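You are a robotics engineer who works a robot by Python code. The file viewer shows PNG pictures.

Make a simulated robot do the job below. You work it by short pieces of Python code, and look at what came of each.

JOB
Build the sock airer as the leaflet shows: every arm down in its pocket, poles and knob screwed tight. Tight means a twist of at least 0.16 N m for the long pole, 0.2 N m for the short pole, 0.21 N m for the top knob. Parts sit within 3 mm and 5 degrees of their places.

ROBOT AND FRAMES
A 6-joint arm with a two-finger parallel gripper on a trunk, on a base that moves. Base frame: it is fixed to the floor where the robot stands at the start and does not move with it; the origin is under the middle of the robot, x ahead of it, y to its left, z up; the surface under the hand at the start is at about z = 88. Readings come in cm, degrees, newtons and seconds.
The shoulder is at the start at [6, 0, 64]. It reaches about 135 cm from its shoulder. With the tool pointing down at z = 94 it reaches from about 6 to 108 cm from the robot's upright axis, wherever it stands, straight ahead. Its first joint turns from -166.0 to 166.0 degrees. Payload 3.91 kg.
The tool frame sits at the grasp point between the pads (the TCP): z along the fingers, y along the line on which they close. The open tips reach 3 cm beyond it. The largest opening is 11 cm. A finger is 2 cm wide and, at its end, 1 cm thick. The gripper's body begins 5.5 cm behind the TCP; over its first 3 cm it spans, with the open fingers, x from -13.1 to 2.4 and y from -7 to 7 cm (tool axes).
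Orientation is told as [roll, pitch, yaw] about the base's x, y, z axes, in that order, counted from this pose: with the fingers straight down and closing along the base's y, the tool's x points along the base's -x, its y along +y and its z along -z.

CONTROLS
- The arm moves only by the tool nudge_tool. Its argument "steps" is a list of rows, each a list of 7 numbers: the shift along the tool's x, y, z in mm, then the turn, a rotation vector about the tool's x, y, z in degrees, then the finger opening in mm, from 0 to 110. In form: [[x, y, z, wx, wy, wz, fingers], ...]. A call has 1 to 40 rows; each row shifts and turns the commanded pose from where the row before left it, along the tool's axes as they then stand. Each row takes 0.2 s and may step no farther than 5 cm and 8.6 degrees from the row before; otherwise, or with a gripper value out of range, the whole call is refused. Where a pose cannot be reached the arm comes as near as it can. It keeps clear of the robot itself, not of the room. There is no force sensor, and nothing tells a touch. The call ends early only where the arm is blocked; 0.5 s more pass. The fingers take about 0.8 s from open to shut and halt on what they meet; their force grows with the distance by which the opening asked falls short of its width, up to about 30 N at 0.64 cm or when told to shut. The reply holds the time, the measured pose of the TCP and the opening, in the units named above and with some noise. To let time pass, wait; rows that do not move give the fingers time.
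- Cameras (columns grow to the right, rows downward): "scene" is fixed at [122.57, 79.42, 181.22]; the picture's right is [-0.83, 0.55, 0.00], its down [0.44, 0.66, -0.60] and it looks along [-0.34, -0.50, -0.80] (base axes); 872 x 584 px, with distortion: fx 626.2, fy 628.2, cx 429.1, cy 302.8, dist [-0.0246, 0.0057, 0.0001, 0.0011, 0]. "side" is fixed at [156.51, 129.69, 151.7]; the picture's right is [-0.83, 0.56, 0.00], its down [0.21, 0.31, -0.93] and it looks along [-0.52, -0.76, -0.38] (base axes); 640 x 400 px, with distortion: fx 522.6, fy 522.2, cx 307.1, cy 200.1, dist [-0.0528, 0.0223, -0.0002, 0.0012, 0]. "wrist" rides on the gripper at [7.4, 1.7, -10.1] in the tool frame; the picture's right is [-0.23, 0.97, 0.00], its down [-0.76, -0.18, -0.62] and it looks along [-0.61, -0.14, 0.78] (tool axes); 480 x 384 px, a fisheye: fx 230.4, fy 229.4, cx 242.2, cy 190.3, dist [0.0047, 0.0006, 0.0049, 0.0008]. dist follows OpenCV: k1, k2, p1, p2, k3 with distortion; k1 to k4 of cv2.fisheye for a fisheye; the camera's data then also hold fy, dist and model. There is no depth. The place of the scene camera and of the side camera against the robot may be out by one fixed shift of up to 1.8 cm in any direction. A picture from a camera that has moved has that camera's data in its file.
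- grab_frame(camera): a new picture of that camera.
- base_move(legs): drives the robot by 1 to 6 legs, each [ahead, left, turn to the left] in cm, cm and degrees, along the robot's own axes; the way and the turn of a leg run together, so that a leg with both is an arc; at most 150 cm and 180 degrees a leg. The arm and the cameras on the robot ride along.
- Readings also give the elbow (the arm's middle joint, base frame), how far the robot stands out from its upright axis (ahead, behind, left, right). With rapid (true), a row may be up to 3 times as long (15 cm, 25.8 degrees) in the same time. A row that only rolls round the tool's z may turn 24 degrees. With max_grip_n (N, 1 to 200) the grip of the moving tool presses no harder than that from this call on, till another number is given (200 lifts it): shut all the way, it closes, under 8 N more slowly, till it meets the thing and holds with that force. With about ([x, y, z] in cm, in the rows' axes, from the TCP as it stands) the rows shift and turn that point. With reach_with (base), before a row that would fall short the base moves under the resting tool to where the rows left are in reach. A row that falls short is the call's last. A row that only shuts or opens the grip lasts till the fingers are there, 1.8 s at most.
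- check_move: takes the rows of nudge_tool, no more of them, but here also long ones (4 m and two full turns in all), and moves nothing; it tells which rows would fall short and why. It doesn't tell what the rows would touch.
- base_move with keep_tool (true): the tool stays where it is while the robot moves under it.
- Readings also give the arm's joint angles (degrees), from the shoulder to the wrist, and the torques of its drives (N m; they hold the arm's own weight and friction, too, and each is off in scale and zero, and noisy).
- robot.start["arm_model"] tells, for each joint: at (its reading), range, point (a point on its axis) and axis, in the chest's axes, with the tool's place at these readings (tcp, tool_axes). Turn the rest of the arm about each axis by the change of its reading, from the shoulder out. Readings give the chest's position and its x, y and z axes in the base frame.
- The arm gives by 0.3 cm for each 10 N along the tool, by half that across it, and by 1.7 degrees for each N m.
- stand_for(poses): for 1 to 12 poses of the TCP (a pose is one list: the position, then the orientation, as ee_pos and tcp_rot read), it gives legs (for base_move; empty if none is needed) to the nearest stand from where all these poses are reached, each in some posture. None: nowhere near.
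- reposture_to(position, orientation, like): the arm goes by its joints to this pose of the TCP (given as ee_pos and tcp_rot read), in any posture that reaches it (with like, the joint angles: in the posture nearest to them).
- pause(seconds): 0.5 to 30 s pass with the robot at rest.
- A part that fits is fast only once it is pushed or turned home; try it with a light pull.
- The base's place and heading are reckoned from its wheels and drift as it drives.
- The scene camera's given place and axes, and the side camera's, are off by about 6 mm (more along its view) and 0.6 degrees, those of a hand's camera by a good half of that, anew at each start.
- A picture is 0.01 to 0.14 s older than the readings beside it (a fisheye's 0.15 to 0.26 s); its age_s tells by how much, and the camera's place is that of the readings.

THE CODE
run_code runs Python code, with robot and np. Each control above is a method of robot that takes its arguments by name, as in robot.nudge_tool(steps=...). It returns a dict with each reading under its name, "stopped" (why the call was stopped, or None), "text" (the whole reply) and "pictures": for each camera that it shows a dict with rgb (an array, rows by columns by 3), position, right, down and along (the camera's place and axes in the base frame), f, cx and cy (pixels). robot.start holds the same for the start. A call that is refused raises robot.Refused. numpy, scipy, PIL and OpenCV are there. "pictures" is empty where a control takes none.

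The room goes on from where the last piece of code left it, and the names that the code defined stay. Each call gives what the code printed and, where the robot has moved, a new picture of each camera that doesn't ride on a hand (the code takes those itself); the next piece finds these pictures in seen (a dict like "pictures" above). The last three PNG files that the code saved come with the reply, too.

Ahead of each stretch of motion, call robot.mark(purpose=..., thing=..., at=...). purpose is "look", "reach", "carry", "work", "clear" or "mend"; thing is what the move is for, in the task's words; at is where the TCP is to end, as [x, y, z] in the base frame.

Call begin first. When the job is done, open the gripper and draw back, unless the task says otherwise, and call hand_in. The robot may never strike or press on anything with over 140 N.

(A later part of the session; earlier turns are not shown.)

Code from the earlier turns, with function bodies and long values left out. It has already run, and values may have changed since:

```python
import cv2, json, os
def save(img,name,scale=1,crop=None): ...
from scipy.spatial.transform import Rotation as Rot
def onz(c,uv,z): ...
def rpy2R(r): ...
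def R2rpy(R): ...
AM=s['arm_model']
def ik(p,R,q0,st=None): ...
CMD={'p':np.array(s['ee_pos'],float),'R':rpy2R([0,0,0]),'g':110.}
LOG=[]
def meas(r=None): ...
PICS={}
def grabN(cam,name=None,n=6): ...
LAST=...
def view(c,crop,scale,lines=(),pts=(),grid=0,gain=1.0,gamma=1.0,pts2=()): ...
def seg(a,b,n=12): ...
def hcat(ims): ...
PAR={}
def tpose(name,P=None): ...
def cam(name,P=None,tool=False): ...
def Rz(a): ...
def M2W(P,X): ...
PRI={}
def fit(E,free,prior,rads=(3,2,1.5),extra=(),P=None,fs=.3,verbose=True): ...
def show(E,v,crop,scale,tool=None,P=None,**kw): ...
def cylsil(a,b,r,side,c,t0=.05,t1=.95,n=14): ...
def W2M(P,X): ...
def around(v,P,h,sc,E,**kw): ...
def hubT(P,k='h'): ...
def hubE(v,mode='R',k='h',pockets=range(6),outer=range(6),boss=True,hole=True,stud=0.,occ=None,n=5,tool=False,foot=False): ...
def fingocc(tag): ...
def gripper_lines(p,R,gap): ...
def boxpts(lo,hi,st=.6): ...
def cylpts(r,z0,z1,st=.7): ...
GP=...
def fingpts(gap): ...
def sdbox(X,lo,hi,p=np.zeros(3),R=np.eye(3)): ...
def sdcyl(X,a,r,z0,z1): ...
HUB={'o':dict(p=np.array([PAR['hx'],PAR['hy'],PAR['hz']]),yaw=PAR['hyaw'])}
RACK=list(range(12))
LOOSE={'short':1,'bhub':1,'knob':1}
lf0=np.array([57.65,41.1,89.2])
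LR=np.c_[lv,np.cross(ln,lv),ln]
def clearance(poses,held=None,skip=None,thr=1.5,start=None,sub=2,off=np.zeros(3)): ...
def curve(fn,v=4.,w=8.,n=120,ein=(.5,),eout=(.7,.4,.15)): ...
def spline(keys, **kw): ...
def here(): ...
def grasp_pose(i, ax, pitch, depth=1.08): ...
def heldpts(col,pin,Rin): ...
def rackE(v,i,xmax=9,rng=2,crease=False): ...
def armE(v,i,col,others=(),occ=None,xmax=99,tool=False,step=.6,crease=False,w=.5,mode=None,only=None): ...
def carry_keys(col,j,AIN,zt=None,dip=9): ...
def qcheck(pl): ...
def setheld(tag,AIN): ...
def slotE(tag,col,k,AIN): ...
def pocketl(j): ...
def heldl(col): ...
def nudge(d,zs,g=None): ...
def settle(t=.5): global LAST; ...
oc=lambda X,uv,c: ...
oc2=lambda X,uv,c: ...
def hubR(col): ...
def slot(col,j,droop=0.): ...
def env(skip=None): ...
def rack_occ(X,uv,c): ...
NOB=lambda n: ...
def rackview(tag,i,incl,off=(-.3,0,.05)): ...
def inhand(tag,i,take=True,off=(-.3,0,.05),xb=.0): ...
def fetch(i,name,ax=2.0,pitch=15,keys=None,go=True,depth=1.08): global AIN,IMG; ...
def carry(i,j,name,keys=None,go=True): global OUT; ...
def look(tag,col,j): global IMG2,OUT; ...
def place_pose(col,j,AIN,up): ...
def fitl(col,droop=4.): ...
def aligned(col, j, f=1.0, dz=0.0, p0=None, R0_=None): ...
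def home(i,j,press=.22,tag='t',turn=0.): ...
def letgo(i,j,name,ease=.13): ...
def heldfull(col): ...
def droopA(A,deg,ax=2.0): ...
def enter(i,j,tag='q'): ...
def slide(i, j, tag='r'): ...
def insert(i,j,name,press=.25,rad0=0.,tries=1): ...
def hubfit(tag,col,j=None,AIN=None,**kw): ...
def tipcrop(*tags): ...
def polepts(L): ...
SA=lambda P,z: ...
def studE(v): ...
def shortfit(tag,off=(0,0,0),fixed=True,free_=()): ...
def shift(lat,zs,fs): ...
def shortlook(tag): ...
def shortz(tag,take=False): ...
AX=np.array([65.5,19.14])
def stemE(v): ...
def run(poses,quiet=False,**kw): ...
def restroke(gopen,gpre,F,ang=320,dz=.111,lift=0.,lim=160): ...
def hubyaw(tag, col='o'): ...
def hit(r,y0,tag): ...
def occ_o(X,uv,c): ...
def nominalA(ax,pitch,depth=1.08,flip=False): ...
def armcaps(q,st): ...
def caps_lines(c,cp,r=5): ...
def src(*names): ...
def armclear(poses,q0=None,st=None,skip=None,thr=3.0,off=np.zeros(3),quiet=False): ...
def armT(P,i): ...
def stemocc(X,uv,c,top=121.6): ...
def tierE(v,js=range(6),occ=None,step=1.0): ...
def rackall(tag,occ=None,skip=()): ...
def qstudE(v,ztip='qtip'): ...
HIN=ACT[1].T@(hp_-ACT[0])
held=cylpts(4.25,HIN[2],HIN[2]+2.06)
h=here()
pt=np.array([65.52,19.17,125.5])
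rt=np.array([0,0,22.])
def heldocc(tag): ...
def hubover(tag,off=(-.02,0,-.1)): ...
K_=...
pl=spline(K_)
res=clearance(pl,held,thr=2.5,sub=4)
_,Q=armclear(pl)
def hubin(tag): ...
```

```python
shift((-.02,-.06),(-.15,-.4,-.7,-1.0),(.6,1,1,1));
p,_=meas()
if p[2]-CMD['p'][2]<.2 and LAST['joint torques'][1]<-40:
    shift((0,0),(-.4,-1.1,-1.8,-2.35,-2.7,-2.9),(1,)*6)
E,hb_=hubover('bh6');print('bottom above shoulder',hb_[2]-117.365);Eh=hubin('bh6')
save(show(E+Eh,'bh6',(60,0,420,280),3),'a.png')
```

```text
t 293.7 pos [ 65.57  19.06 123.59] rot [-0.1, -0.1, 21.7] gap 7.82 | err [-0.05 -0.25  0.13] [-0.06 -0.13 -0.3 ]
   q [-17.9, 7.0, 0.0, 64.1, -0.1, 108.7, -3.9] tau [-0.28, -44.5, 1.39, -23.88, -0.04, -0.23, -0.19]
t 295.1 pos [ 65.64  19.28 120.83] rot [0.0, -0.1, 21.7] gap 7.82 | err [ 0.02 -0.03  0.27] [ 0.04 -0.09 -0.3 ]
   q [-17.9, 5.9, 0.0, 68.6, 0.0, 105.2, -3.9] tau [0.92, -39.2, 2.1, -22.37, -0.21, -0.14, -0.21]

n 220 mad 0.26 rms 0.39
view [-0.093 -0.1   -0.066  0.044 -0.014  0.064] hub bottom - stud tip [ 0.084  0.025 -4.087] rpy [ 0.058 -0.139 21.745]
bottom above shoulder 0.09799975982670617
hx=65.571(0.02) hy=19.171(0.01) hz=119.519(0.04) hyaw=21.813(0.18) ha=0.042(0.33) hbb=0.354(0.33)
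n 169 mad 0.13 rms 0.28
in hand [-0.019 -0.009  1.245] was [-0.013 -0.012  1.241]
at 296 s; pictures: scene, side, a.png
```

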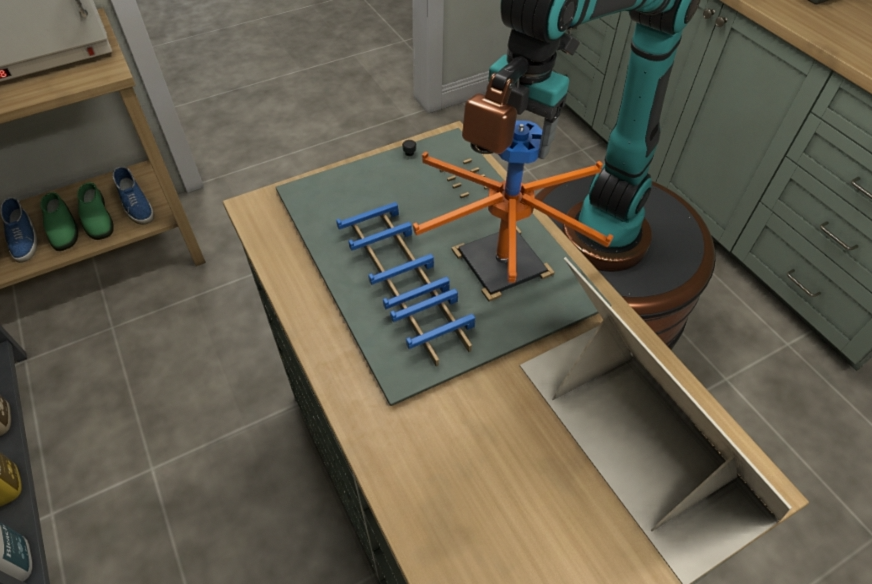

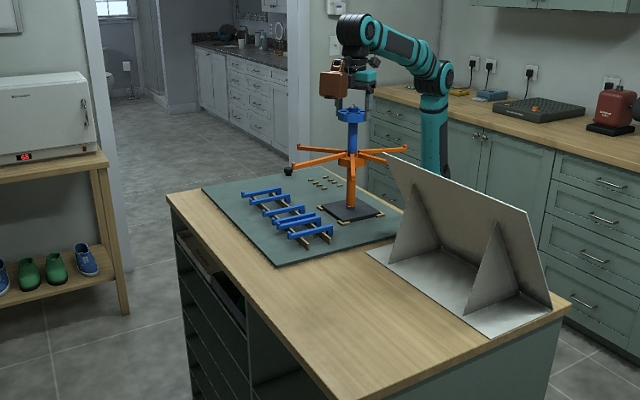

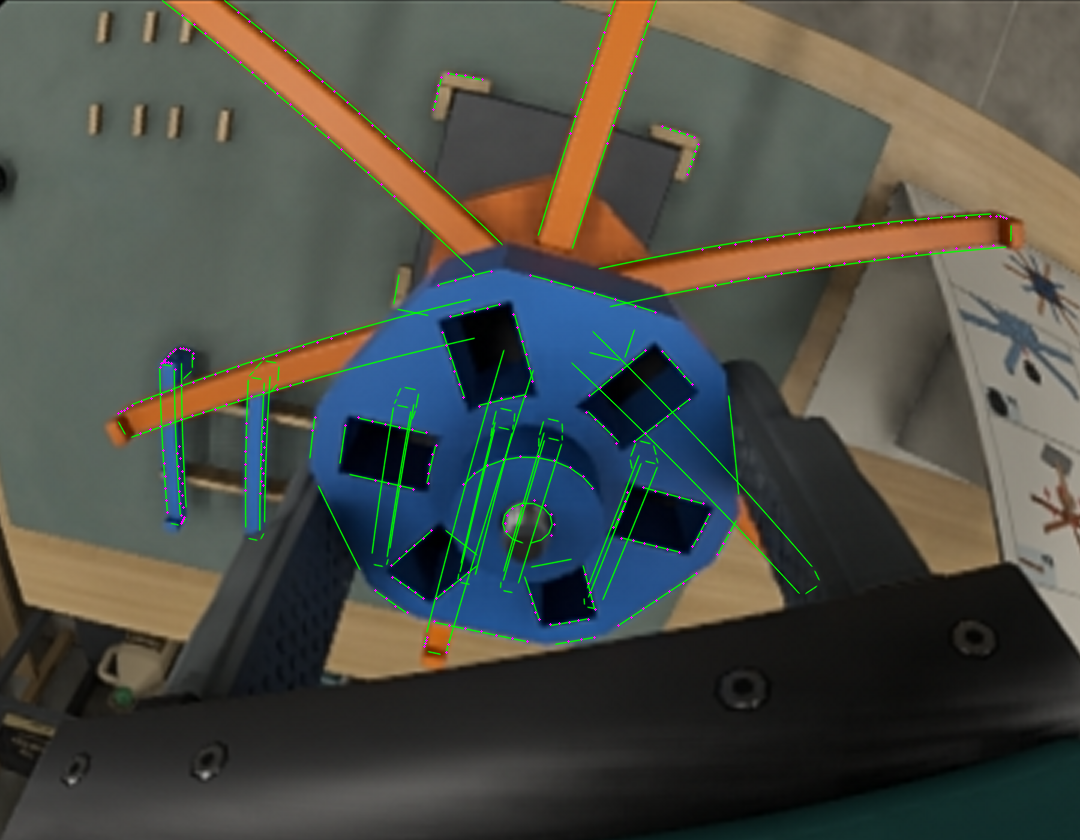

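```python
HUB['b']=dict(p=np.array([65.49,19.15,119.45]),yaw=21.8,tilt=np.zeros(2))
_P=np.array(AM['point']);_A=np.array(AM['axis'],float);_A[[0,1,3,4,5,6]]/=np.linalg.norm(_A[[0,1,3,4,5,6]],axis=1,keepdims=True);_at=np.array(AM['at']);_TA=np.array(AM['tool_axes']).T
_wt=_TA.T@(_P[5]-np.array(AM['tcp']))
_F=np.c_[_A[4],_A[5],np.cross(_A[4],_A[5])];_U,_,_V=np.linalg.svd(_F);_F=_U@_V
_th0=np.arctan2(-(_F.T@_A[6])[2],(_F.T@_A[6])[0])
_er=np.cross(_A[1],-_A[0]);_ez=-_A[0]
_l1=np.array([(_P[3]-_P[1])@_er,(_P[3]-_P[1])@_ez]);_l2=np.array([(_P[5]-_P[3])@_er,(_P[5]-_P[3])@_ez])
def aik(P,R,st=None):
    st=st or LAST;C=np.array(st['chest axes']).T;c=np.array(st['chest position'])
    P=np.atleast_2d(P);R=R.reshape(-1,3,3)
    W=(P+R@_wt-c)@C-_P[1];Rc=C.T@R
    x,y,z=W@_er,W@_A[1],W@_ez;d1=-np.arctan2(y,x);r=np.hypot(x,y)
    L1,L2=np.linalg.norm(_l1),np.linalg.norm(_l2);D=np.hypot(r,z)
    a=np.arccos(np.clip((L1**2+D**2-L2**2)/(2*L1*D),-1,1));e1=np.arctan2(z,r)+a
    E=np.c_[L1*np.cos(e1),L1*np.sin(e1)];e2=np.arctan2(z-E[:,1],r-E[:,0])
    d2=np.arctan2(_l1[1],_l1[0])-e1;d24=np.arctan2(_l2[1],_l2[0])-e2
    R1=Rot.from_rotvec(d1[:,None]*_A[0]).as_matrix();R3=R1@Rot.from_rotvec(d24[:,None]*_A[1]).as_matrix()
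    M=_F.T@R3.transpose(0,2,1)@Rc@_TA.T@_F@Rot.from_rotvec([0,_th0,0]).as_matrix()
    e=Rot.from_matrix(M).as_euler('XYX')
    Q=_at+np.degrees(np.c_[d1,d2,0*d1,d24-d2,e[:,0],e[:,1]-_th0,e[:,2]])
    Q[:,6]=(Q[:,6]+180)%360-180
    u=(R3@_A[4])@C.T;w=P+R@_wt
    el=((R1@_er)*E[:,:1]+_ez*E[:,1:]+_P[1])@C.T+c
    return Q,w,u,el
def stand(x,y,hd=0.):
    M=Rz(hd);return {'chest position':np.array([x,y,0])+M@[6.43,-.15,64],'chest axes':(M@np.array([[1,0,-.0033],[0,1,-.0007],[.0033,.0007,1]]).T).T}
for p,r in(((65,19,125),(0,0,22)),((80,-10,95),(0,25,-6)),((60,25,123),(0,25,142))):
    print(aik(np.array(p,float),rpy2R(r))[0].round(1),ik(np.array(p,float),rpy2R(r),[-17,5,0,70,0,100,-r[2]+17])[0].round(1))
print('q6 table; rows z, cols r from shoulder')
rs=np.arange(40,91,5);print('    ',rs)
for z in(121,123,124,125,126,127):print(z,aik(np.c_[rs+6.2,0*rs,0*rs+z],np.tile(rpy2R([0,0,0]),(len(rs),1,1)))[0][:,5].round(1))
```

```text
[[-17.8   7.2   0.   62.5   0.  110.2  -4.2]] [-17.8   7.2   0.   62.5   0.  110.2  -4.2]
[[  7.6  24.    0.   73.6  -0.7 107.3  -1.7]] [  7.6  24.    0.   73.6  -0.7 107.3  -1.7]
[[ -32.7   -0.5    0.    75.9  -23.6   95.3 -113.4]] [ -32.7   -0.5    0.    75.9  -23.6   95.3 -113.4]
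q6 table; rows z, cols r from shoulder
     [40 45 50 55 60 65 70 75 80 85 90]
121 [105.5 104.7 104.3 104.4 105.  106.1 108.  110.8 115.6 127.5 125.9]
123 [107.6 106.9 106.5 106.7 107.3 108.6 110.7 114.  120.1 128.2 126.6]
124 [108.7 107.9 107.7 107.8 108.5 109.9 112.1 115.7 123.  128.6 126.9]
125 [109.7 109.  108.8 109.  109.8 111.2 113.6 117.5 127.6 128.9 127.3]
126 [110.8 110.1 109.9 110.2 111.  112.6 115.1 119.5 131.  129.3 127.6]
127 [111.9 111.3 111.1 111.4 112.3 114.  116.7 121.7 131.4 129.6 128. ]
at 296 s; pictures: none, as the robot has not moved
```

```python
def obstacles(rack,bfit,skip=None,droop=5.):
    B={};Cy={}
    for j in range(6):
        p,R=armT(PAR,f'F{j}');L=PAR['Lo'];B[f'o{j}']=(p,R,(0,-.6,-1.2),(L,.6,0));B[f'oh{j}']=(p,R,(L-.7,-.6,0),(L,.6,.65))
    for j in bfit:
        p,R=slot('b',j,droop);L=PAR['Lb'];B[f'b{j}']=(p,R,(0,-.6,-1.5),(L,.6,.15));B[f'bh{j}']=(p,R,(L-.7,-.6,0),(L,.6,.95))
    for i in rack:
        if i==skip:continue
        p,R=armT(PAR,i);L=PAR['Lb'];B[f'r{i}']=(p,R,(0,-.6,-2.9),(L,.6,0));B[f'rh{i}']=(p,R,(L-.7,-.6,0),(L,.6,.65))
    m0=M2W(PAR,(0,0,0))[0];Rm=Rz(PAR['th'])
    B['rail0']=(m0,Rm,(15.85,-25,88),(16.4,17,91.3));B['rail1']=(m0,Rm,(21.9,-25,88),(22.5,17,91.3))
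    B['mat']=(m0,Rm,(-14.7,-43,60),(44,63,89.3));B['plate']=(m0,Rm,(-7.4,-7.4,88),(7.4,7.4,90.7))
    B['leaf']=(np.array(lf0),np.array(LR),(-.3,-1,-.5),(41,29.6,.8))
    Cy['pole']=(AX,1.35,90,120.65);Cy['stud']=(AX,.42,110,121.6);Cy['hubo']=(AX,4.25,104.7,106.8);Cy['hubb']=(AX,4.25,117.3,119.5)
    if LOOSE['knob']:Cy['knob']=(np.array([63.1,-18.5]),1.7,88,92.4)
    return B,Cy
def sdall(X,OB,only=None):
    B,Cy=OB;out={}
    for n,(p,R,lo,hi) in B.items():
        if only and not only(n):continue
        lo=np.array(lo);hi=np.array(hi);q=np.abs((X-p)@R-(lo+hi)/2)-(hi-lo)/2
        out[n]=np.linalg.norm(np.maximum(q,0),axis=-1)+np.minimum(q.max(-1),0)
    for n,(a,r,z0,z1) in Cy.items():
        if only and not only(n):continue
        d1=np.linalg.norm(X[...,:2]-a[:2],axis=-1)-r;d2=np.abs(X[...,2]-(z0+z1)/2)-(z1-z0)/2
        out[n]=np.hypot(np.maximum(d1,0),np.maximum(d2,0))+np.minimum(np.maximum(d1,d2),0)
    return out
def nomA(i,ax,pitch,depth):
    pg,rg=grasp_pose(i,ax,pitch,depth);p,R=armT(PAR,i);Rg=rpy2R(rg);return Rg.T@(p-pg),Rg.T@R
GALL=np.concatenate(list(GP.values()));print({k:len(v) for k,v in GP.items()})
def gripclear(p,R,OB):
    d=sdall(GALL@R.T+p,OB);k=min(d,key=lambda n:d[n].min());return d[k].min(),k
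def foreclear(P,R,st,OB,rad=5.):
    Q,w,u,el=aik(P,R,st);X=w[:,None]-u[:,None]*np.linspace(0,50,51)[None,:,None]
    d=sdall(X,OB,lambda n:n[0] in'obhsp' and n!='plate');return np.min([v.min(-1) for v in d.values()],0)-rad,Q
OB=obstacles(RACK,[])
for i in RACK:
    print('arm',i)
    for ax in(2,4.9,5.5,6.5,7.5):
        row=[]
        for pitch in(-10,-5,0,5,10,15,20,25,30,35):
            pg,rg=grasp_pose(i,ax,pitch,1.6 if ax>2 else 1.08);R=rpy2R(rg)
            row.append(min(gripclear(pg+[0,0,z],R,obstacles([],[]))[0] for z in(0,2,3.5)))
        print('  ax',ax,np.round(row,1))
```

```text
{'body': 960, 'box': 1010, 'flange': 768, 'cam': 268}
arm 1
  ax 2 [-0.5 -0.5 -0.4 -0.4 -0.5  0.2  1.4  2.6  2.7  1.5]
  ax 4.9 [-0.5 -0.5 -0.5  0.1  1.2  2.4  3.6  3.4  2.2  1. ]
  ax 5.5 [-0.5 -0.6 -0.2  0.6  1.7  2.9  4.2  3.4  2.2  1. ]
  ax 6.5 [-0.5 -0.3  0.3  1.4  2.6  3.8  4.6  3.4  2.2  1. ]
  ax 7.5 [-0.4  0.2  1.2  2.3  3.4  4.7  4.6  3.4  2.2  1. ]
arm 3
  ax 2 [-0.6 -0.5 -0.5 -0.5 -0.5 -0.5 -0.5 -0.4 -0.2  0.5]
  ax 4.9 [-0.5 -0.4 -0.4 -0.5 -0.5 -0.2  0.6  1.5  2.2  1. ]
  ax 5.5 [-0.4 -0.5 -0.4 -0.5 -0.4  0.3  1.2  2.   2.2  1. ]
  ax 6.5 [-0.4 -0.5 -0.4 -0.4  0.4  1.3  2.1  2.9  2.2  1. ]
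  ax 7.5 [-0.5 -0.4 -0.5  0.4  1.3  2.2  3.   3.4  2.2  1. ]
arm 4
  ax 2 [-1.  -0.5 -0.6 -0.6 -0.5 -0.4 -0.4 -0.4 -0.2  0.5]
  ax 4.9 [-0.6 -0.6 -0.5 -0.5 -0.4 -0.4  0.6  1.3  1.4  1. ]
  ax 5.5 [-0.5 -0.5 -0.5 -0.4 -0.4  0.2  1.1  1.3  1.5  1. ]
  ax 6.5 [-0.5 -0.5 -0.5 -0.4  0.   1.   1.3  1.4  1.7  1. ]
  ax 7.5 [-0.5 -0.4 -0.4 -0.1  0.8  1.3  1.4  1.6  1.8  1. ]
arm 6
  ax 2 [-0.9 -0.5 -0.5 -0.5 -0.5 -0.6 -0.5 -0.4 -0.2  0.5]
  ax 4.9 [-0.5 -0.5 -0.4 -0.5 -0.5 -0.2  0.6  1.   1.1  0.9]
  ax 5.5 [-0.4 -0.5 -0.4 -0.5 -0.4  0.3  1.   1.   1.   0.9]
  ax 6.5 [-0.4 -0.5 -0.4 -0.4  0.3  0.9  1.   1.   0.9  1. ]
  ax 7.5 [-0.5 -0.4 -0.5  0.4  0.9  0.9  1.   0.9  1.1  1. ]
arm 9
  ax 2 [-0.5 -0.4 -0.6 -0.5 -0.4  0.7  1.9  3.1  2.7  1.5]
  ax 4.9 [-0.5 -0.5 -0.4  0.5  1.7  2.9  4.2  3.4  2.2  1. ]
  ax 5.5 [-0.5 -0.4  0.1  1.   2.2  3.4  4.6  3.4  2.2  1. ]
  ax 6.5 [-0.5 -0.3  0.8  1.9  3.1  4.3  4.6  3.4  2.2  1. ]
  ax 7.5 [-0.2  0.6  1.7  2.8  4.   5.2  4.6  3.4  2.2  1. ]
arm 11
  ax 2 [0.9 2.  2.  1.6 1.4 1.6 2.4 3.5 2.7 1.5]
  ax 4.9 [1.8 1.6 1.3 1.7 2.3 3.3 4.6 3.4 2.2 1. ]
  ax 5.5 [1.7 1.4 1.4 2.  2.7 3.8 4.6 3.4 2.2 1. ]
  ax 6.5 [1.5 1.3 1.8 2.5 3.5 4.7 4.6 3.4 2.2 1. ]
  ax 7.5 [1.3 1.7 2.3 3.2 4.4 5.7 4.6 3.4 2.2 1. ]
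at 296 s; pictures: none, as the robot has not moved
```

```python
corner=M2W(PAR,(-14.7,-43,0))[0][:2];print(corner)
def tabledist(x,y):
    m=W2M(PAR,(x,y,0))[0];return np.hypot(max(-14.7-m[0],0),max(-43-m[1],0))
def evalstand(st,plan):
    out=[];fit_=[]
    for i,j,ax,pitch,depth in plan:
        OB=obstacles([],fit_);pg,rg=grasp_pose(i,ax,pitch,depth);R=rpy2R(rg)
        Ps=pg+np.array([[0,0,0],[0,0,3.5],[3,0,6],[6,0,10],[7,0,16]])
        fc,Q=foreclear(Ps,np.tile(R,(5,1,1)),st,OB)
        A=nomA(i,ax,pitch,depth);pt,r=place_pose('b',j,A,2.1);Q2=aik(pt,rpy2R(r),st)[0][0]
        out.append(f"a{i}>{(22+60*j)}: f{fc.min():.1f} q6 {Q[:,5].max():.0f}/{Q2[5]:.0f} q7 {Q2[6]:.0f}");fit_.append(j)
    return ' | '.join(out)
plan=[(1,2,5.5,22,1.6),(3,3,5.5,25,1.6),(4,4,5.5,25,1.6),(6,5,5.5,25,1.6),(9,1,6.8,0,2.6),(11,0,2,-10,1.08)]
for ang in(180,190,195,200,205,210,220,230):
    b=corner+33.5*np.array([np.cos(np.radians(ang)),np.sin(np.radians(ang))]);az=np.degrees(np.arctan2(*(AX-b)[::-1]))
    for hd in(0,az):
        st=stand(*b,hd);print(ang,b.round(1),'hd',round(hd),'r',np.linalg.norm(st['chest position'][:2]-AX).round(1),evalstand(st,plan))
```

```text
[ 46.085 -21.926]
180 [ 12.6 -21.9] hd 0 r 62.1 a1>142: f-4.0 q6 136/108 q7 -92 | a3>202: f1.6 q6 129/84 q7 -154 | a4>262: f2.4 q6 127/90 q7 130 | a6>322: f0.9 q6 124/117 q7 75 | a9>82: f3.7 q6 95/110 q7 -36 | a11>22: f3.9 q6 84/100 q7 19
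180 [ 12.6 -21.9] hd 38 r 60.6 a1>142: f-4.2 q6 137/106 q7 -95 | a3>202: f1.7 q6 129/83 q7 -158 | a4>262: f2.3 q6 127/92 q7 125 | a6>322: f-0.6 q6 124/118 q7 72 | a9>82: f2.7 q6 95/109 q7 -39 | a11>22: f3.9 q6 84/100 q7 15
190 [ 13.1 -27.7] hd 0 r 65.8 a1>142: f-3.4 q6 134/110 q7 -90 | a3>202: f-3.4 q6 138/84 q7 -149 | a4>262: f2.5 q6 130/88 q7 135 | a6>322: f2.8 q6 125/116 q7 80 | a9>82: f3.9 q6 96/113 q7 -32 | a11>22: f3.9 q6 85/101 q7 23
190 [ 13.1 -27.7] hd 42 r 63.9 a1>142: f-3.6 q6 135/108 q7 -92 | a3>202: f0.6 q6 134/83 q7 -154 | a4>262: f2.3 q6 129/90 q7 130 | a6>322: f1.2 q6 125/118 q7 76 | a9>82: f3.7 q6 96/111 q7 -35 | a11>22: f3.9 q6 85/101 q7 19
195 [ 13.7 -30.6] hd 0 r 67.4 a1>142: f-4.9 q6 133/112 q7 -89 | a3>202: f-3.3 q6 137/85 q7 -147 | a4>262: f1.7 q6 132/88 q7 138 | a6>322: f3.5 q6 125/116 q7 82 | a9>82: f4.1 q6 96/114 q7 -30 | a11>22: f3.9 q6 85/102 q7 25
195 [ 13.7 -30.6] hd 44 r 65.4 a1>142: f-3.4 q6 134/109 q7 -91 | a3>202: f-3.1 q6 138/84 q7 -151 | a4>262: f2.4 q6 131/89 q7 133 | a6>322: f2.2 q6 126/117 q7 78 | a9>82: f3.8 q6 96/112 q7 -34 | a11>22: f3.9 q6 85/101 q7 21
200 [ 14.6 -33.4] hd 0 r 68.9 a1>142: f-5.1 q6 133/113 q7 -88 | a3>202: f-3.0 q6 136/85 q7 -145 | a4>262: f-0.4 q6 135/87 q7 140 | a6>322: f3.6 q6 126/115 q7 85 | a9>82: f4.2 q6 97/115 q7 -29 | a11>22: f3.9 q6 86/103 q7 27
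200 [ 14.6 -33.4] hd 46 r 66.7 a1>142: f-4.1 q6 134/111 q7 -90 | a3>202: f-3.3 q6 137/84 q7 -149 | a4>262: f1.8 q6 132/88 q7 136 | a6>322: f3.1 q6 126/116 q7 81 | a9>82: f4.0 q6 96/113 q7 -32 | a11>22: f3.9 q6 85/102 q7 23
205 [ 15.7 -36.1] hd 0 r 70.3 a1>142: f-4.9 q6 132/115 q7 -86 | a3>202: f-2.3 q6 135/86 q7 -143 | a4>262: f-0.7 q6 136/86 q7 143 | a6>322: f3.8 q6 126/115 q7 87 | a9>82: f4.3 q6 97/117 q7 -27 | a11>22: f3.9 q6 86/104 q7 28
205 [ 15.7 -36.1] hd 48 r 67.9 a1>142: f-4.9 q6 133/112 q7 -89 | a3>202: f-3.2 q6 137/85 q7 -147 | a4>262: f0.8 q6 133/87 q7 138 | a6>322: f3.5 q6 126/116 q7 83 | a9>82: f4.1 q6 97/114 q7 -30 | a11>22: f3.9 q6 86/103 q7 25
210 [ 17.1 -38.7] hd 0 r 71.6 a1>142: f-5.0 q6 131/117 q7 -85 | a3>202: f-1.5 q6 135/87 q7 -140 | a4>262: f0.2 q6 136/85 q7 145 | a6>322: f4.1 q6 125/114 q7 89 | a9>82: f4.5 q6 97/119 q7 -25 | a11>22: f3.9 q6 86/105 q7 30
210 [ 17.1 -38.7] hd 50 r 69.0 a1>142: f-5.0 q6 133/113 q7 -87 | a3>202: f-2.9 q6 136/86 q7 -144 | a4>262: f0.1 q6 134/87 q7 141 | a6>322: f3.7 q6 125/115 q7 85 | a9>82: f4.2 q6 97/116 q7 -28 | a11>22: f3.9 q6 86/103 q7 27
220 [ 20.4 -43.5] hd 0 r 73.7 a1>142: f-4.1 q6 130/121 q7 -83 | a3>202: f0.3 q6 133/89 q7 -136 | a4>262: f1.9 q6 134/84 q7 151 | a6>322: f4.8 q6 124/113 q7 93 | a9>82: f4.8 q6 97/125 q7 -21 | a11>22: f3.9 q6 87/107 q7 34
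220 [ 20.4 -43.5] hd 54 r 70.7 a1>142: f-4.9 q6 131/116 q7 -85 | a3>202: f-1.5 q6 135/87 q7 -140 | a4>262: f1.0 q6 134/85 q7 146 | a6>322: f4.3 q6 124/114 q7 89 | a9>82: f4.5 q6 96/118 q7 -24 | a11>22: f3.9 q6 86/105 q7 31
230 [ 24.6 -47.6] hd 0 r 75.3 a1>142: f-2.9 q6 129/125 q7 -81 | a3>202: f1.8 q6 132/91 q7 -132 | a4>262: f3.2 q6 133/83 q7 156 | a6>322: f5.7 q6 122/111 q7 98 | a9>82: f4.8 q6 96/129 q7 -17 | a11>22: f3.9 q6 87/109 q7 38
230 [ 24.6 -47.6] hd 58 r 71.9 a1>142: f-4.1 q6 131/119 q7 -82 | a3>202: f0.1 q6 134/89 q7 -135 | a4>262: f3.0 q6 129/84 q7 151 | a6>322: f5.0 q6 122/112 q7 93 | a9>82: f4.8 q6 96/120 q7 -21 | a11>22: f3.9 q6 86/106 q7 35
at 296 s; pictures: none, as the robot has not moved
```

```python
OB0=obstacles([],[])
GC={}
for i in(1,3,4,6,9):
    for ax in(5.0,5.5,6.5,7.5,8.2):
        for pitch in(0,5,10,15,20,25,30):
            pg,rg=grasp_pose(i,ax,pitch,1.6);R=rpy2R(rg);GC[i,ax,pitch]=min(gripclear(pg+[0,0,z],R,OB0)[0] for z in(0,2.2))
def pickq(st,i,ax,pitch,OB):
    pg,rg=grasp_pose(i,ax,pitch,1.6);R=rpy2R(rg);fc,Q=foreclear(pg+np.array([[0,0,0],[0,0,2.2]]),np.tile(R,(2,1,1)),st,OB);return fc.min(),Q[:,5].max()
for ang in(190,200,210,220,230,240,255,270):
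    b=corner+33.5*np.array([np.cos(np.radians(ang)),np.sin(np.radians(ang))]);az=np.degrees(np.arctan2(*(AX-b)[::-1]))
    st=stand(*b,az);s=f"{ang} {b.round(1)} az {az:.0f} r {np.linalg.norm(st['chest position'][:2]-AX):.1f}: "
    for i in(1,3,4,6):
        best=max(((min(GC[k]*1.5,(lambda r:min(r[0],(114.5-r[1])*.7))(pickq(st,*k,OB0))),k) for k in GC if k[0]==i and GC[k]>.5))
        k=best[1];f_,q_=pickq(st,*k,OB0);s+=f" {k} g{GC[k]:.1f} f{f_:.1f} q{q_:.0f};"
    print(s)
```

```text
190 [ 13.1 -27.7] az 42 r 63.9:  (1, 8.2, 20) g4.6 f1.3 q106; (3, 8.2, 10) g2.3 f2.6 q94; (4, 8.2, 25) g1.7 f2.9 q107; (6, 8.2, 30) g1.6 f3.0 q110;
200 [ 14.6 -33.4] az 46 r 66.7:  (1, 8.2, 15) g5.4 f1.7 q103; (3, 8.2, 10) g2.3 f2.5 q95; (4, 7.5, 25) g1.6 f2.4 q107; (6, 8.2, 30) g1.6 f3.2 q110;
210 [ 17.1 -38.7] az 50 r 69.0:  (1, 8.2, 10) g4.1 f1.9 q99; (3, 8.2, 10) g2.3 f2.4 q96; (4, 8.2, 20) g1.5 f2.7 q103; (6, 8.2, 30) g1.6 f3.9 q109;
220 [ 20.4 -43.5] az 54 r 70.7:  (1, 8.2, 5) g2.9 f2.2 q95; (3, 8.2, 10) g2.3 f2.4 q96; (4, 7.5, 25) g1.6 f2.4 q106; (6, 8.2, 30) g1.6 f4.9 q108;
230 [ 24.6 -47.6] az 58 r 71.9:  (1, 7.5, 5) g2.3 f2.3 q95; (3, 8.2, 15) g3.2 f2.6 q99; (4, 8.2, 30) g2.1 f3.0 q109; (6, 8.2, 30) g1.6 f6.1 q106;
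240 [ 29.3 -50.9] az 63 r 72.4:  (1, 8.2, 0) g1.8 f2.6 q91; (3, 8.2, 20) g4.2 f3.1 q101; (4, 8.2, 30) g2.1 f4.5 q106; (6, 8.2, 30) g1.6 f7.3 q104;
255 [ 37.4 -54.3] az 69 r 72.2:  (1, 8.2, 0) g1.8 f2.7 q90; (3, 8.2, 25) g3.4 f4.6 q101; (4, 8.2, 30) g2.1 f6.6 q102; (6, 8.2, 30) g1.6 f9.3 q101;
270 [ 46.1 -55.4] az 75 r 70.6:  (1, 8.2, 25) g3.4 f3.5 q99; (3, 8.2, 25) g3.4 f5.5 q97; (4, 8.2, 30) g2.1 f7.4 q98; (6, 8.2, 30) g1.6 f10.0 q97;
at 296 s; pictures: none, as the robot has not moved
```

```python
grabN('scene','S_bh6',6);grabN('side','D_bh6',8)
q=np.array(LAST['joint angles']);cp_=armcaps(q,LAST)
def ringlines(c,cp,r):
    L=[]
    for sd in(1,-1):L.append(cylsil(cp['wrist']-cp['u']*52,cp['wrist'],r,sd,c,0,1,20))
    for t in range(0,55,10):
        a=cp['wrist']-cp['u']*t;n=np.cross(cp['u'],a-c['position']);n/=np.linalg.norm(n);L.append((seg(a-n*r,a+n*r),(255,255,0)))
    return L
c=cam('D_bh6');im=view(c,(320,0,480,120),9,ringlines(c,cp_,5),gamma=.7)
save(im,'a.png')
print([k for k in PICS if k[0] in 'SD' and k[1]=='_'], len(LOG))
```

```text
['S_lp4', 'D_lp4', 'S_lp5', 'D_lp5', 'S_lp7', 'D_lp7', 'S_lp9', 'D_lp9', 'S_t0', 'D_t0', 'S_t1', 'D_t1', 'S_t2', 'D_t2', 'S_t3', 'D_t3', 'S_t4', 'D_t4', 'S_t5', 'D_t5', 'S_t6', 'D_t6', 'S_oh4', 'D_oh4', 'S_oh6', 'D_oh6', 'S_oh7', 'S_oh10', 'D_oh10', 'D_a1t', 'S_a1t', 'D_a1u', 'S_a1u', 'D_x', 'S_x', 'S_sp3', 'D_sp3', 'S_sp4', 'D_sp4', 'S_sp5', 'D_sp5', 'S_sp6', 'D_sp6', 'S_k1', 'D_k1', 'S_k2', 'D_k2', 'S_k3', 'D_k3', 'S_k4', 'S_k5', 'S_k6', 'S_k7', 'S_k8', 'S_kk', 'D_kk', 'S_k20', 'S_sp8', 'D_sp8', 'S_now', 'D_now', 'S_ref1', 'S_bh3', 'D_bh3', 'S_bh6', 'D_bh6'] 123
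at 296 s; pictures: a.png
```

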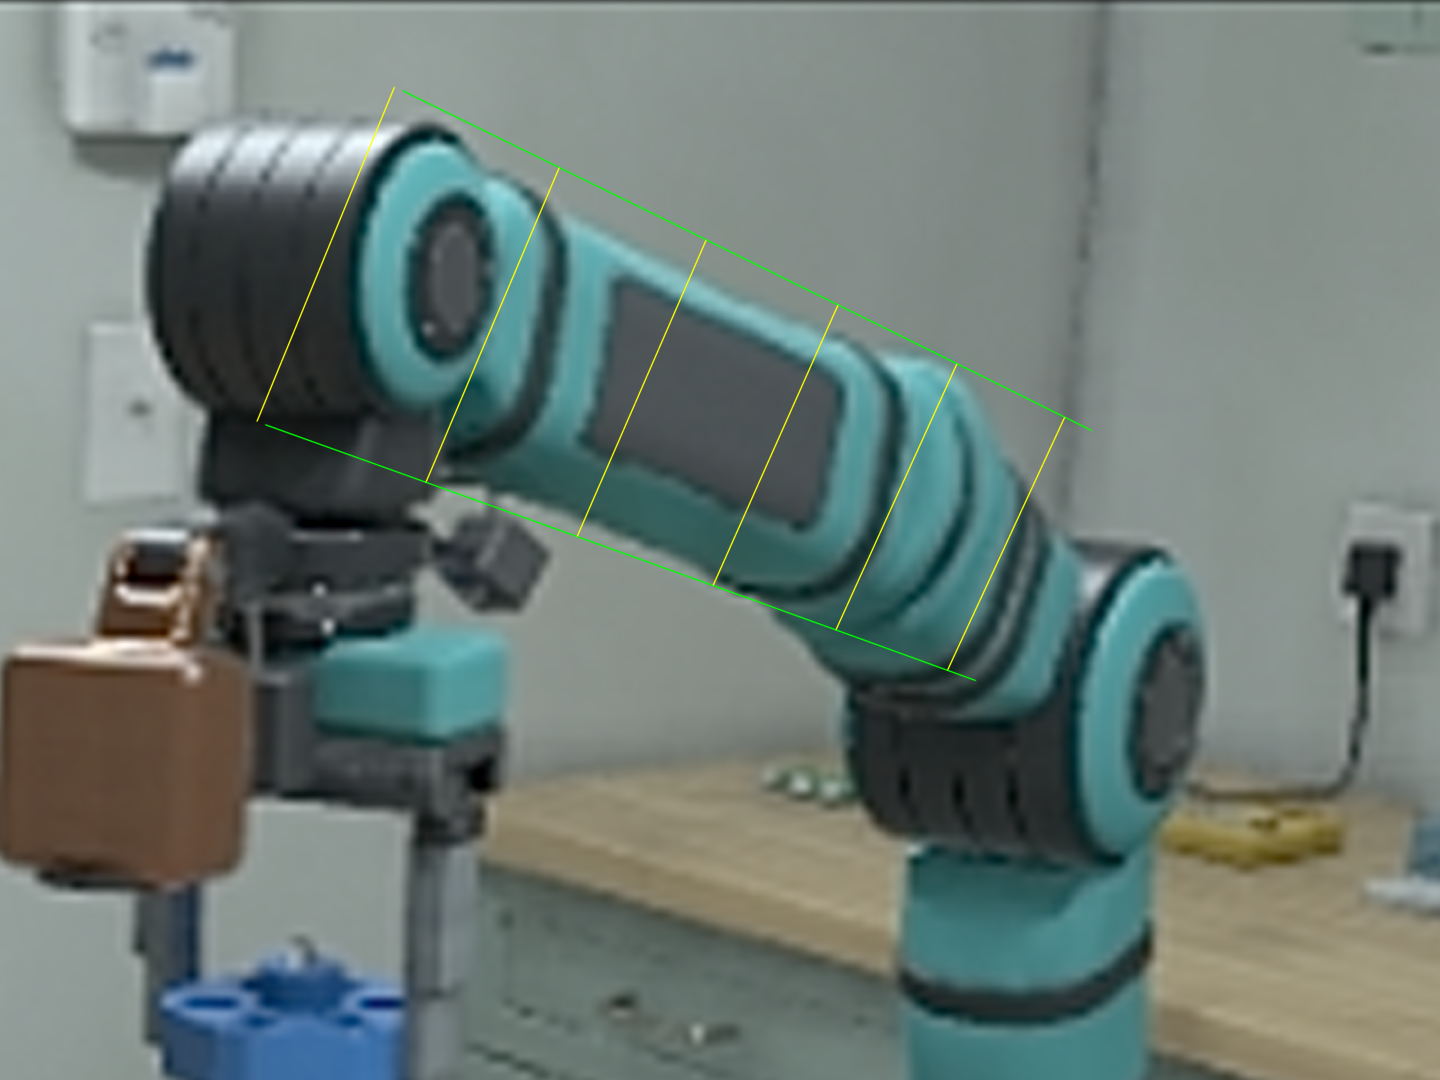

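```python
def mk(ang,d=34.):
    if ang<=263.5:b=corner+d*np.array([np.cos(np.radians(ang)),np.sin(np.radians(ang))])
    else:b=M2W(PAR,(-14.7+(ang-263.5)*.6,-43-d,0))[0][:2]
    az=np.degrees(np.arctan2(*(AX-b)[::-1]));return b,az,stand(*b,az)
opts=[(5.5,25),(5.5,20),(6.5,15),(7.5,10),(5.5,10),(6.5,5),(7.5,0)]
for ang in(180,190,200,220,240,255,270,285):
    b,az,st=mk(ang);print(f"== {ang} {b.round(1)} az {az:.0f} r {np.linalg.norm(st['chest position'][:2]-AX):.1f}")
    for i in(1,3,4,6,9):
        print('  arm',i,' '.join(f"{o}:f{(r:=pickq(st,i,*o,OB0))[0]:.1f},q{r[1]:.0f}" for o in opts if GC[(i,)+o]>.8))
    for j in range(6):
        s=''
        for o in [(5.5,25),(6.5,15),(5.5,10),(7.5,0),(2,-5)]:
            pt,r=place_pose('b',j,nomA(4,*o,1.9 if o[0]>2 else 1.08),2.1);Q2=aik(pt,rpy2R(r),st)[0][0];s+=f" {o}:{Q2[5]:.0f}/{Q2[6]:.0f}"
        print('  pocket',22+60*j,s)
```

```text
f-3.3,q87
  arm 3 (5.5, 25):f1.4,q107 (5.5, 20):f1.9,q102 (6.5, 15):f2.3,q98 (7.5, 10):f2.3,q94
  arm 4 (5.5, 25):f2.3,q106 (5.5, 20):f2.3,q101 (6.5, 15):f2.6,q97 (7.5, 10):f2.7,q93
  arm 6 (5.5, 25):f3.4,q105 (5.5, 20):f3.8,q100 (6.5, 15):f4.2,q96 (7.5, 10):f4.4,q92
  arm 9 (5.5, 25):f5.8,q104 (5.5, 20):f5.7,q99 (6.5, 15):f5.8,q95 (7.5, 10):f5.7,q90 (5.5, 10):f5.2,q90 (6.5, 5):f5.0,q85 (7.5, 0):f4.7,q80
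  pocket 22  (5.5, 25):143/23 (6.5, 15):132/20 (5.5, 10):125/19 (7.5, 0):114/17 (2, -5):106/19
  pocket 82  (5.5, 25):136/-43 (6.5, 15):128/-38 (5.5, 10):122/-37 (7.5, 0):113/-35 (2, -5):107/-38
  pocket 142  (5.5, 25):108/-92 (6.5, 15):109/-92 (5.5, 10):109/-93 (7.5, 0):109/-92 (2, -5):111/-97
  pocket 202  (5.5, 25):83/-154 (6.5, 15):93/-156 (5.5, 10):98/-157 (7.5, 0):108/-157 (2, -5):115/-159
  pocket 262  (5.5, 25):90/130 (6.5, 15):97/132 (5.5, 10):101/134 (7.5, 0):108/134 (2, -5):114/137
  pocket 322  (5.5, 25):117/76 (6.5, 15):115/74 (5.5, 10):113/74 (7.5, 0):110/72 (2, -5):109/77
== 200 [ 14.1 -33.6] az 46 r 67.2
  arm 1 (5.5, 25):f0.4,q110 (5.5, 20):f1.4,q106 (6.5, 15):f0.9,q102 (7.5, 10):f0.3,q98 (5.5, 10):f-0.9,q97 (6.5, 5):f-1.5,q93 (7.5, 0):f-2.0,q89
  arm 3 (5.5, 25):f1.4,q107 (5.5, 20):f1.7,q103 (6.5, 15):f2.1,q99 (7.5, 10):f2.4,q95
  arm 4 (5.5, 25):f2.4,q106 (5.5, 20):f2.4,q102 (6.5, 15):f2.6,q98 (7.5, 10):f2.7,q94
  arm 6 (5.5, 25):f3.3,q105 (5.5, 20):f3.7,q100 (6.5, 15):f4.0,q96 (7.5, 10):f4.2,q92
  arm 9 (5.5, 25):f6.5,q103 (5.5, 20):f6.3,q99 (6.5, 15):f6.3,q95 (7.5, 10):f6.2,q90 (5.5, 10):f5.5,q90 (6.5, 5):f5.3,q85 (7.5, 0):f4.9,q81
  pocket 22  (5.5, 25):151/32 (6.5, 15):136/25 (5.5, 10):127/23 (7.5, 0):116/21 (2, -5):108/23
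  pocket 82  (5.5, 25):142/-42 (6.5, 15):132/-36 (5.5, 10):125/-34 (7.5, 0):115/-32 (2, -5):108/-34
  pocket 142  (5.5, 25):110/-90 (6.5, 15):111/-89 (5.5, 10):110/-90 (7.5, 0):110/-88 (2, -5):112/-92
  pocket 202  (5.5, 25):84/-149 (6.5, 15):94/-151 (5.5, 10):99/-152 (7.5, 0):108/-152 (2, -5):115/-154
  pocket 262  (5.5, 25):88/135 (6.5, 15):96/137 (5.5, 10):100/139 (7.5, 0):108/139 (2, -5):115/142
  pocket 322  (5.5, 25):116/81 (6.5, 15):115/78 (5.5, 10):114/79 (7.5, 0):111/76 (2, -5):111/81
== 220 [ 20.  -43.8] az 54 r 71.2
  arm 1 (5.5, 25):f-0.4,q110 (5.5, 20):f0.6,q106 (6.5, 15):f1.1,q103 (7.5, 10):f1.5,q100 (5.5, 10):f1.9,q98 (6.5, 5):f1.2,q95 (7.5, 0):f0.6,q91
  arm 3 (5.5, 25):f1.5,q106 (5.5, 20):f1.8,q102 (6.5, 15):f2.1,q99 (7.5, 10):f2.3,q96
  arm 4 (5.5, 25):f2.3,q105 (5.5, 20):f2.7,q101 (6.5, 15):f2.8,q98 (7.5, 10):f2.8,q94
  arm 6 (5.5, 25):f4.2,q103 (5.5, 20):f4.2,q99 (6.5, 15):f4.4,q95 (7.5, 10):f4.5,q92
  arm 9 (5.5, 25):f8.1,q101 (5.5, 20):f7.6,q97 (6.5, 15):f7.4,q93 (7.5, 10):f7.2,q89 (5.5, 10):f6.3,q89 (6.5, 5):f6.0,q85 (7.5, 0):f5.5,q81
  pocket 22  (5.5, 25):148/42 (6.5, 15):142/35 (5.5, 10):134/32 (7.5, 0):121/29 (2, -5):111/31
  pocket 82  (5.5, 25):149/-36 (6.5, 15):142/-30 (5.5, 10):139/-28 (7.5, 0):122/-24 (2, -5):110/-26
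  pocket 142  (5.5, 25):116/-85 (6.5, 15):116/-83 (5.5, 10):115/-83 (7.5, 0):113/-80 (2, -5):113/-84
  pocket 202  (5.5, 25):87/-140 (6.5, 15):96/-142 (5.5, 10):100/-143 (7.5, 0):109/-143 (2, -5):117/-145
  pocket 262  (5.5, 25):85/146 (6.5, 15):95/148 (5.5, 10):100/149 (7.5, 0):109/149 (2, -5):117/151
  pocket 322  (5.5, 25):113/89 (6.5, 15):114/87 (5.5, 10):113/87 (7.5, 0):113/85 (2, -5):114/89
== 240 [ 29.1 -51.4] az 63 r 72.9
  arm 1 (5.5, 25):f-0.3,q107 (5.5, 20):f0.5,q104 (6.5, 15):f1.0,q101 (7.5, 10):f1.4,q98 (5.5, 10):f2.1,q97 (6.5, 5):f2.5,q94 (7.5, 0):f2.5,q91
  arm 3 (5.5, 25):f2.4,q103 (5.5, 20):f2.3,q100 (6.5, 15):f2.4,q97 (7.5, 10):f2.5,q94
  arm 4 (5.5, 25):f3.6,q102 (5.5, 20):f3.1,q98 (6.5, 15):f3.1,q96 (7.5, 10):f3.1,q92
  arm 6 (5.5, 25):f5.9,q100 (5.5, 20):f5.5,q96 (6.5, 15):f5.2,q93 (7.5, 10):f4.8,q90
  arm 9 (5.5, 25):f9.7,q98 (5.5, 20):f9.0,q94 (6.5, 15):f8.7,q91 (7.5, 10):f8.3,q88 (5.5, 10):f7.2,q87 (6.5, 5):f6.8,q84 (7.5, 0):f6.2,q80
  pocket 22  (5.5, 25):146/52 (6.5, 15):140/44 (5.5, 10):137/42 (7.5, 0):123/37 (2, -5):112/39
  pocket 82  (5.5, 25):150/-25 (6.5, 15):142/-21 (5.5, 10):138/-19 (7.5, 0):130/-17 (2, -5):112/-18
  pocket 142  (5.5, 25):123/-80 (6.5, 15):121/-76 (5.5, 10):119/-75 (7.5, 0):116/-72 (2, -5):114/-75
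  pocket 202  (5.5, 25):90/-131 (6.5, 15):98/-133 (5.5, 10):102/-134 (7.5, 0):110/-134 (2, -5):118/-136
  pocket 262  (5.5, 25):83/156 (6.5, 15):94/158 (5.5, 10):99/158 (7.5, 0):109/158 (2, -5):118/160
  pocket 322  (5.5, 25):109/96 (6.5, 15):111/96 (5.5, 10):112/96 (7.5, 0):113/94 (2, -5):115/97
== 255 [ 37.3 -54.8] az 69 r 72.7
  arm 1 (5.5, 25):f1.2,q103 (5.5, 20):f1.4,q100 (6.5, 15):f1.8,q98 (7.5, 10):f2.1,q96 (5.5, 10):f2.2,q95 (6.5, 5):f2.6,q92 (7.5, 0):f2.8,q90
  arm 3 (5.5, 25):f3.2,q99 (5.5, 20):f2.8,q97 (6.5, 15):f2.9,q94 (7.5, 10):f2.9,q92
  arm 4 (5.5, 25):f4.2,q98 (5.5, 20):f3.6,q95 (6.5, 15):f3.5,q93 (7.5, 10):f3.3,q90
  arm 6 (5.5, 25):f6.6,q96 (5.5, 20):f5.6,q93 (6.5, 15):f5.2,q91 (7.5, 10):f4.8,q88
  arm 9 (5.5, 25):f10.8,q95 (5.5, 20):f9.9,q92 (6.5, 15):f9.6,q89 (7.5, 10):f9.1,q86 (5.5, 10):f7.9,q85 (6.5, 5):f7.3,q82 (7.5, 0):f6.7,q79
  pocket 22  (5.5, 25):145/59 (6.5, 15):140/51 (5.5, 10):132/47 (7.5, 0):121/42 (2, -5):112/45
  pocket 82  (5.5, 25):151/-17 (6.5, 15):142/-14 (5.5, 10):139/-13 (7.5, 0):130/-11 (2, -5):111/-12
  pocket 142  (5.5, 25):127/-75 (6.5, 15):124/-71 (5.5, 10):121/-69 (7.5, 0):116/-66 (2, -5):114/-69
  pocket 202  (5.5, 25):93/-124 (6.5, 15):100/-126 (5.5, 10):104/-128 (7.5, 0):110/-127 (2, -5):117/-130
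  pocket 262  (5.5, 25):82/164 (6.5, 15):93/165 (5.5, 10):99/166 (7.5, 0):109/166 (2, -5):118/167
  pocket 322  (5.5, 25):106/102 (6.5, 15):109/101 (5.5, 10):110/102 (7.5, 0):112/100 (2, -5):116/104
== 270 [ 46.1 -56.1] az 76 r 71.3
  arm 1 (5.5, 25):f2.4,q98 (5.5, 20):f2.3,q96 (6.5, 15):f2.6,q94 (7.5, 10):f2.7,q92 (5.5, 10):f2.6,q92 (6.5, 5):f2.8,q90 (7.5, 0):f3.0,q88
  arm 3 (5.5, 25):f3.9,q95 (5.5, 20):f3.4,q93 (6.5, 15):f3.4,q91 (7.5, 10):f3.3,q89
  arm 4 (5.5, 25):f4.7,q94 (5.5, 20):f4.0,q92 (6.5, 15):f3.8,q90 (7.5, 10):f3.6,q88
  arm 6 (5.5, 25):f6.7,q93 (5.5, 20):f5.6,q90 (6.5, 15):f5.2,q88 (7.5, 10):f4.8,q86
  arm 9 (5.5, 25):f11.8,q92 (5.5, 20):f10.8,q89 (6.5, 15):f10.3,q87 (7.5, 10):f9.8,q84 (5.5, 10):f8.4,q84 (6.5, 5):f7.8,q81 (7.5, 0):f7.1,q79
  pocket 22  (5.5, 25):140/63 (6.5, 15):132/54 (5.5, 10):126/52 (7.5, 0):118/48 (2, -5):112/51
  pocket 82  (5.5, 25):151/-8 (6.5, 15):143/-7 (5.5, 10):139/-6 (7.5, 0):125/-5 (2, -5):110/-6
  pocket 142  (5.5, 25):130/-70 (6.5, 15):125/-64 (5.5, 10):122/-63 (7.5, 0):116/-60 (2, -5):112/-63
  pocket 202  (5.5, 25):96/-118 (6.5, 15):102/-119 (5.5, 10):105/-121 (7.5, 0):110/-120 (2, -5):116/-123
  pocket 262  (5.5, 25):81/172 (6.5, 15):92/173 (5.5, 10):98/173 (7.5, 0):109/173 (2, -5):118/173
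  pocket 322  (5.5, 25):102/107 (6.5, 15):106/107 (5.5, 10):107/108 (7.5, 0):111/107 (2, -5):115/110
== 285 [ 55.1 -57.2] az 82 r 70.6
  arm 1 (5.5, 25):f3.5,q94 (5.5, 20):f3.2,q92 (6.5, 15):f3.3,q91 (7.5, 10):f3.3,q89 (5.5, 10):f3.0,q89 (6.5, 5):f3.1,q87 (7.5, 0):f3.1,q86
  arm 3 (5.5, 25):f4.6,q92 (5.5, 20):f3.9,q90 (6.5, 15):f3.8,q88 (7.5, 10):f3.6,q86
  arm 4 (5.5, 25):f5.2,q91 (5.5, 20):f4.3,q89 (6.5, 15):f4.1,q87 (7.5, 10):f3.8,q85
  arm 6 (5.5, 25):f6.7,q90 (5.5, 20):f5.6,q87 (6.5, 15):f5.2,q85 (7.5, 10):f4.8,q84
  arm 9 (5.5, 25):f12.5,q89 (5.5, 20):f11.5,q87 (6.5, 15):f11.0,q85 (7.5, 10):f10.4,q82 (5.5, 10):f8.9,q82 (6.5, 5):f8.2,q80 (7.5, 0):f7.4,q78
  pocket 22  (5.5, 25):132/65 (6.5, 15):127/59 (5.5, 10):123/58 (7.5, 0):116/54 (2, -5):111/57
  pocket 82  (5.5, 25):152/1 (6.5, 15):143/1 (5.5, 10):139/1 (7.5, 0):122/0 (2, -5):110/1
  pocket 142  (5.5, 25):133/-64 (6.5, 15):128/-58 (5.5, 10):123/-57 (7.5, 0):116/-53 (2, -5):111/-56
  pocket 202  (5.5, 25):99/-111 (6.5, 15):104/-112 (5.5, 10):106/-114 (7.5, 0):110/-112 (2, -5):115/-116
  pocket 262  (5.5, 25):80/-179 (6.5, 15):92/-179 (5.5, 10):98/-179 (7.5, 0):109/-179 (2, -5):117/-179
  pocket 322  (5.5, 25):98/112 (6.5, 15):103/113 (5.5, 10):106/115 (7.5, 0):110/114 (2, -5):115/117
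at 296 s; pictures: none, as the robot has not moved
```

```python
c=cam('S_bh6');L=[]
def circ(b,z,r=30.5):
    a=np.radians(np.arange(0,361,6));return np.c_[b[0]+r*np.cos(a),b[1]+r*np.sin(a),0*a+z]
for b,col in(((-.24,.11),(0,255,0)),((8,-32),(255,255,0)),((33,-54),(255,0,0))):
    L+=[(circ(b,0),col),(circ(b,44),col)]
save(view(c,(0,0,872,420),1.7,L),'a.png')
print('shoe rack leg',onz(c,(198,263),0),'door post',onz(c,(428,110),0),onz(c,(195,192),0))
im=np.full((700,1100,3),255,np.uint8)
for k,col in zip(GP,((0,0,0),(200,100,0),(0,0,255),(255,0,0))):
    for x,y,z in GP[k]:
        cv2.circle(im,(int(320+x*22),int(620+z*22)),1,col,-1);cv2.circle(im,(int(850+y*22),int(620+z*22)),1,col,-1)
save(im,'b.png')
```

```text
shoe rack leg [[ 109.056 -102.45     0.   ]] door post [[ -18.509 -134.356    0.   ]] [[  95.668 -141.408    0.   ]]
at 296 s; pictures: a.png, b.png
```

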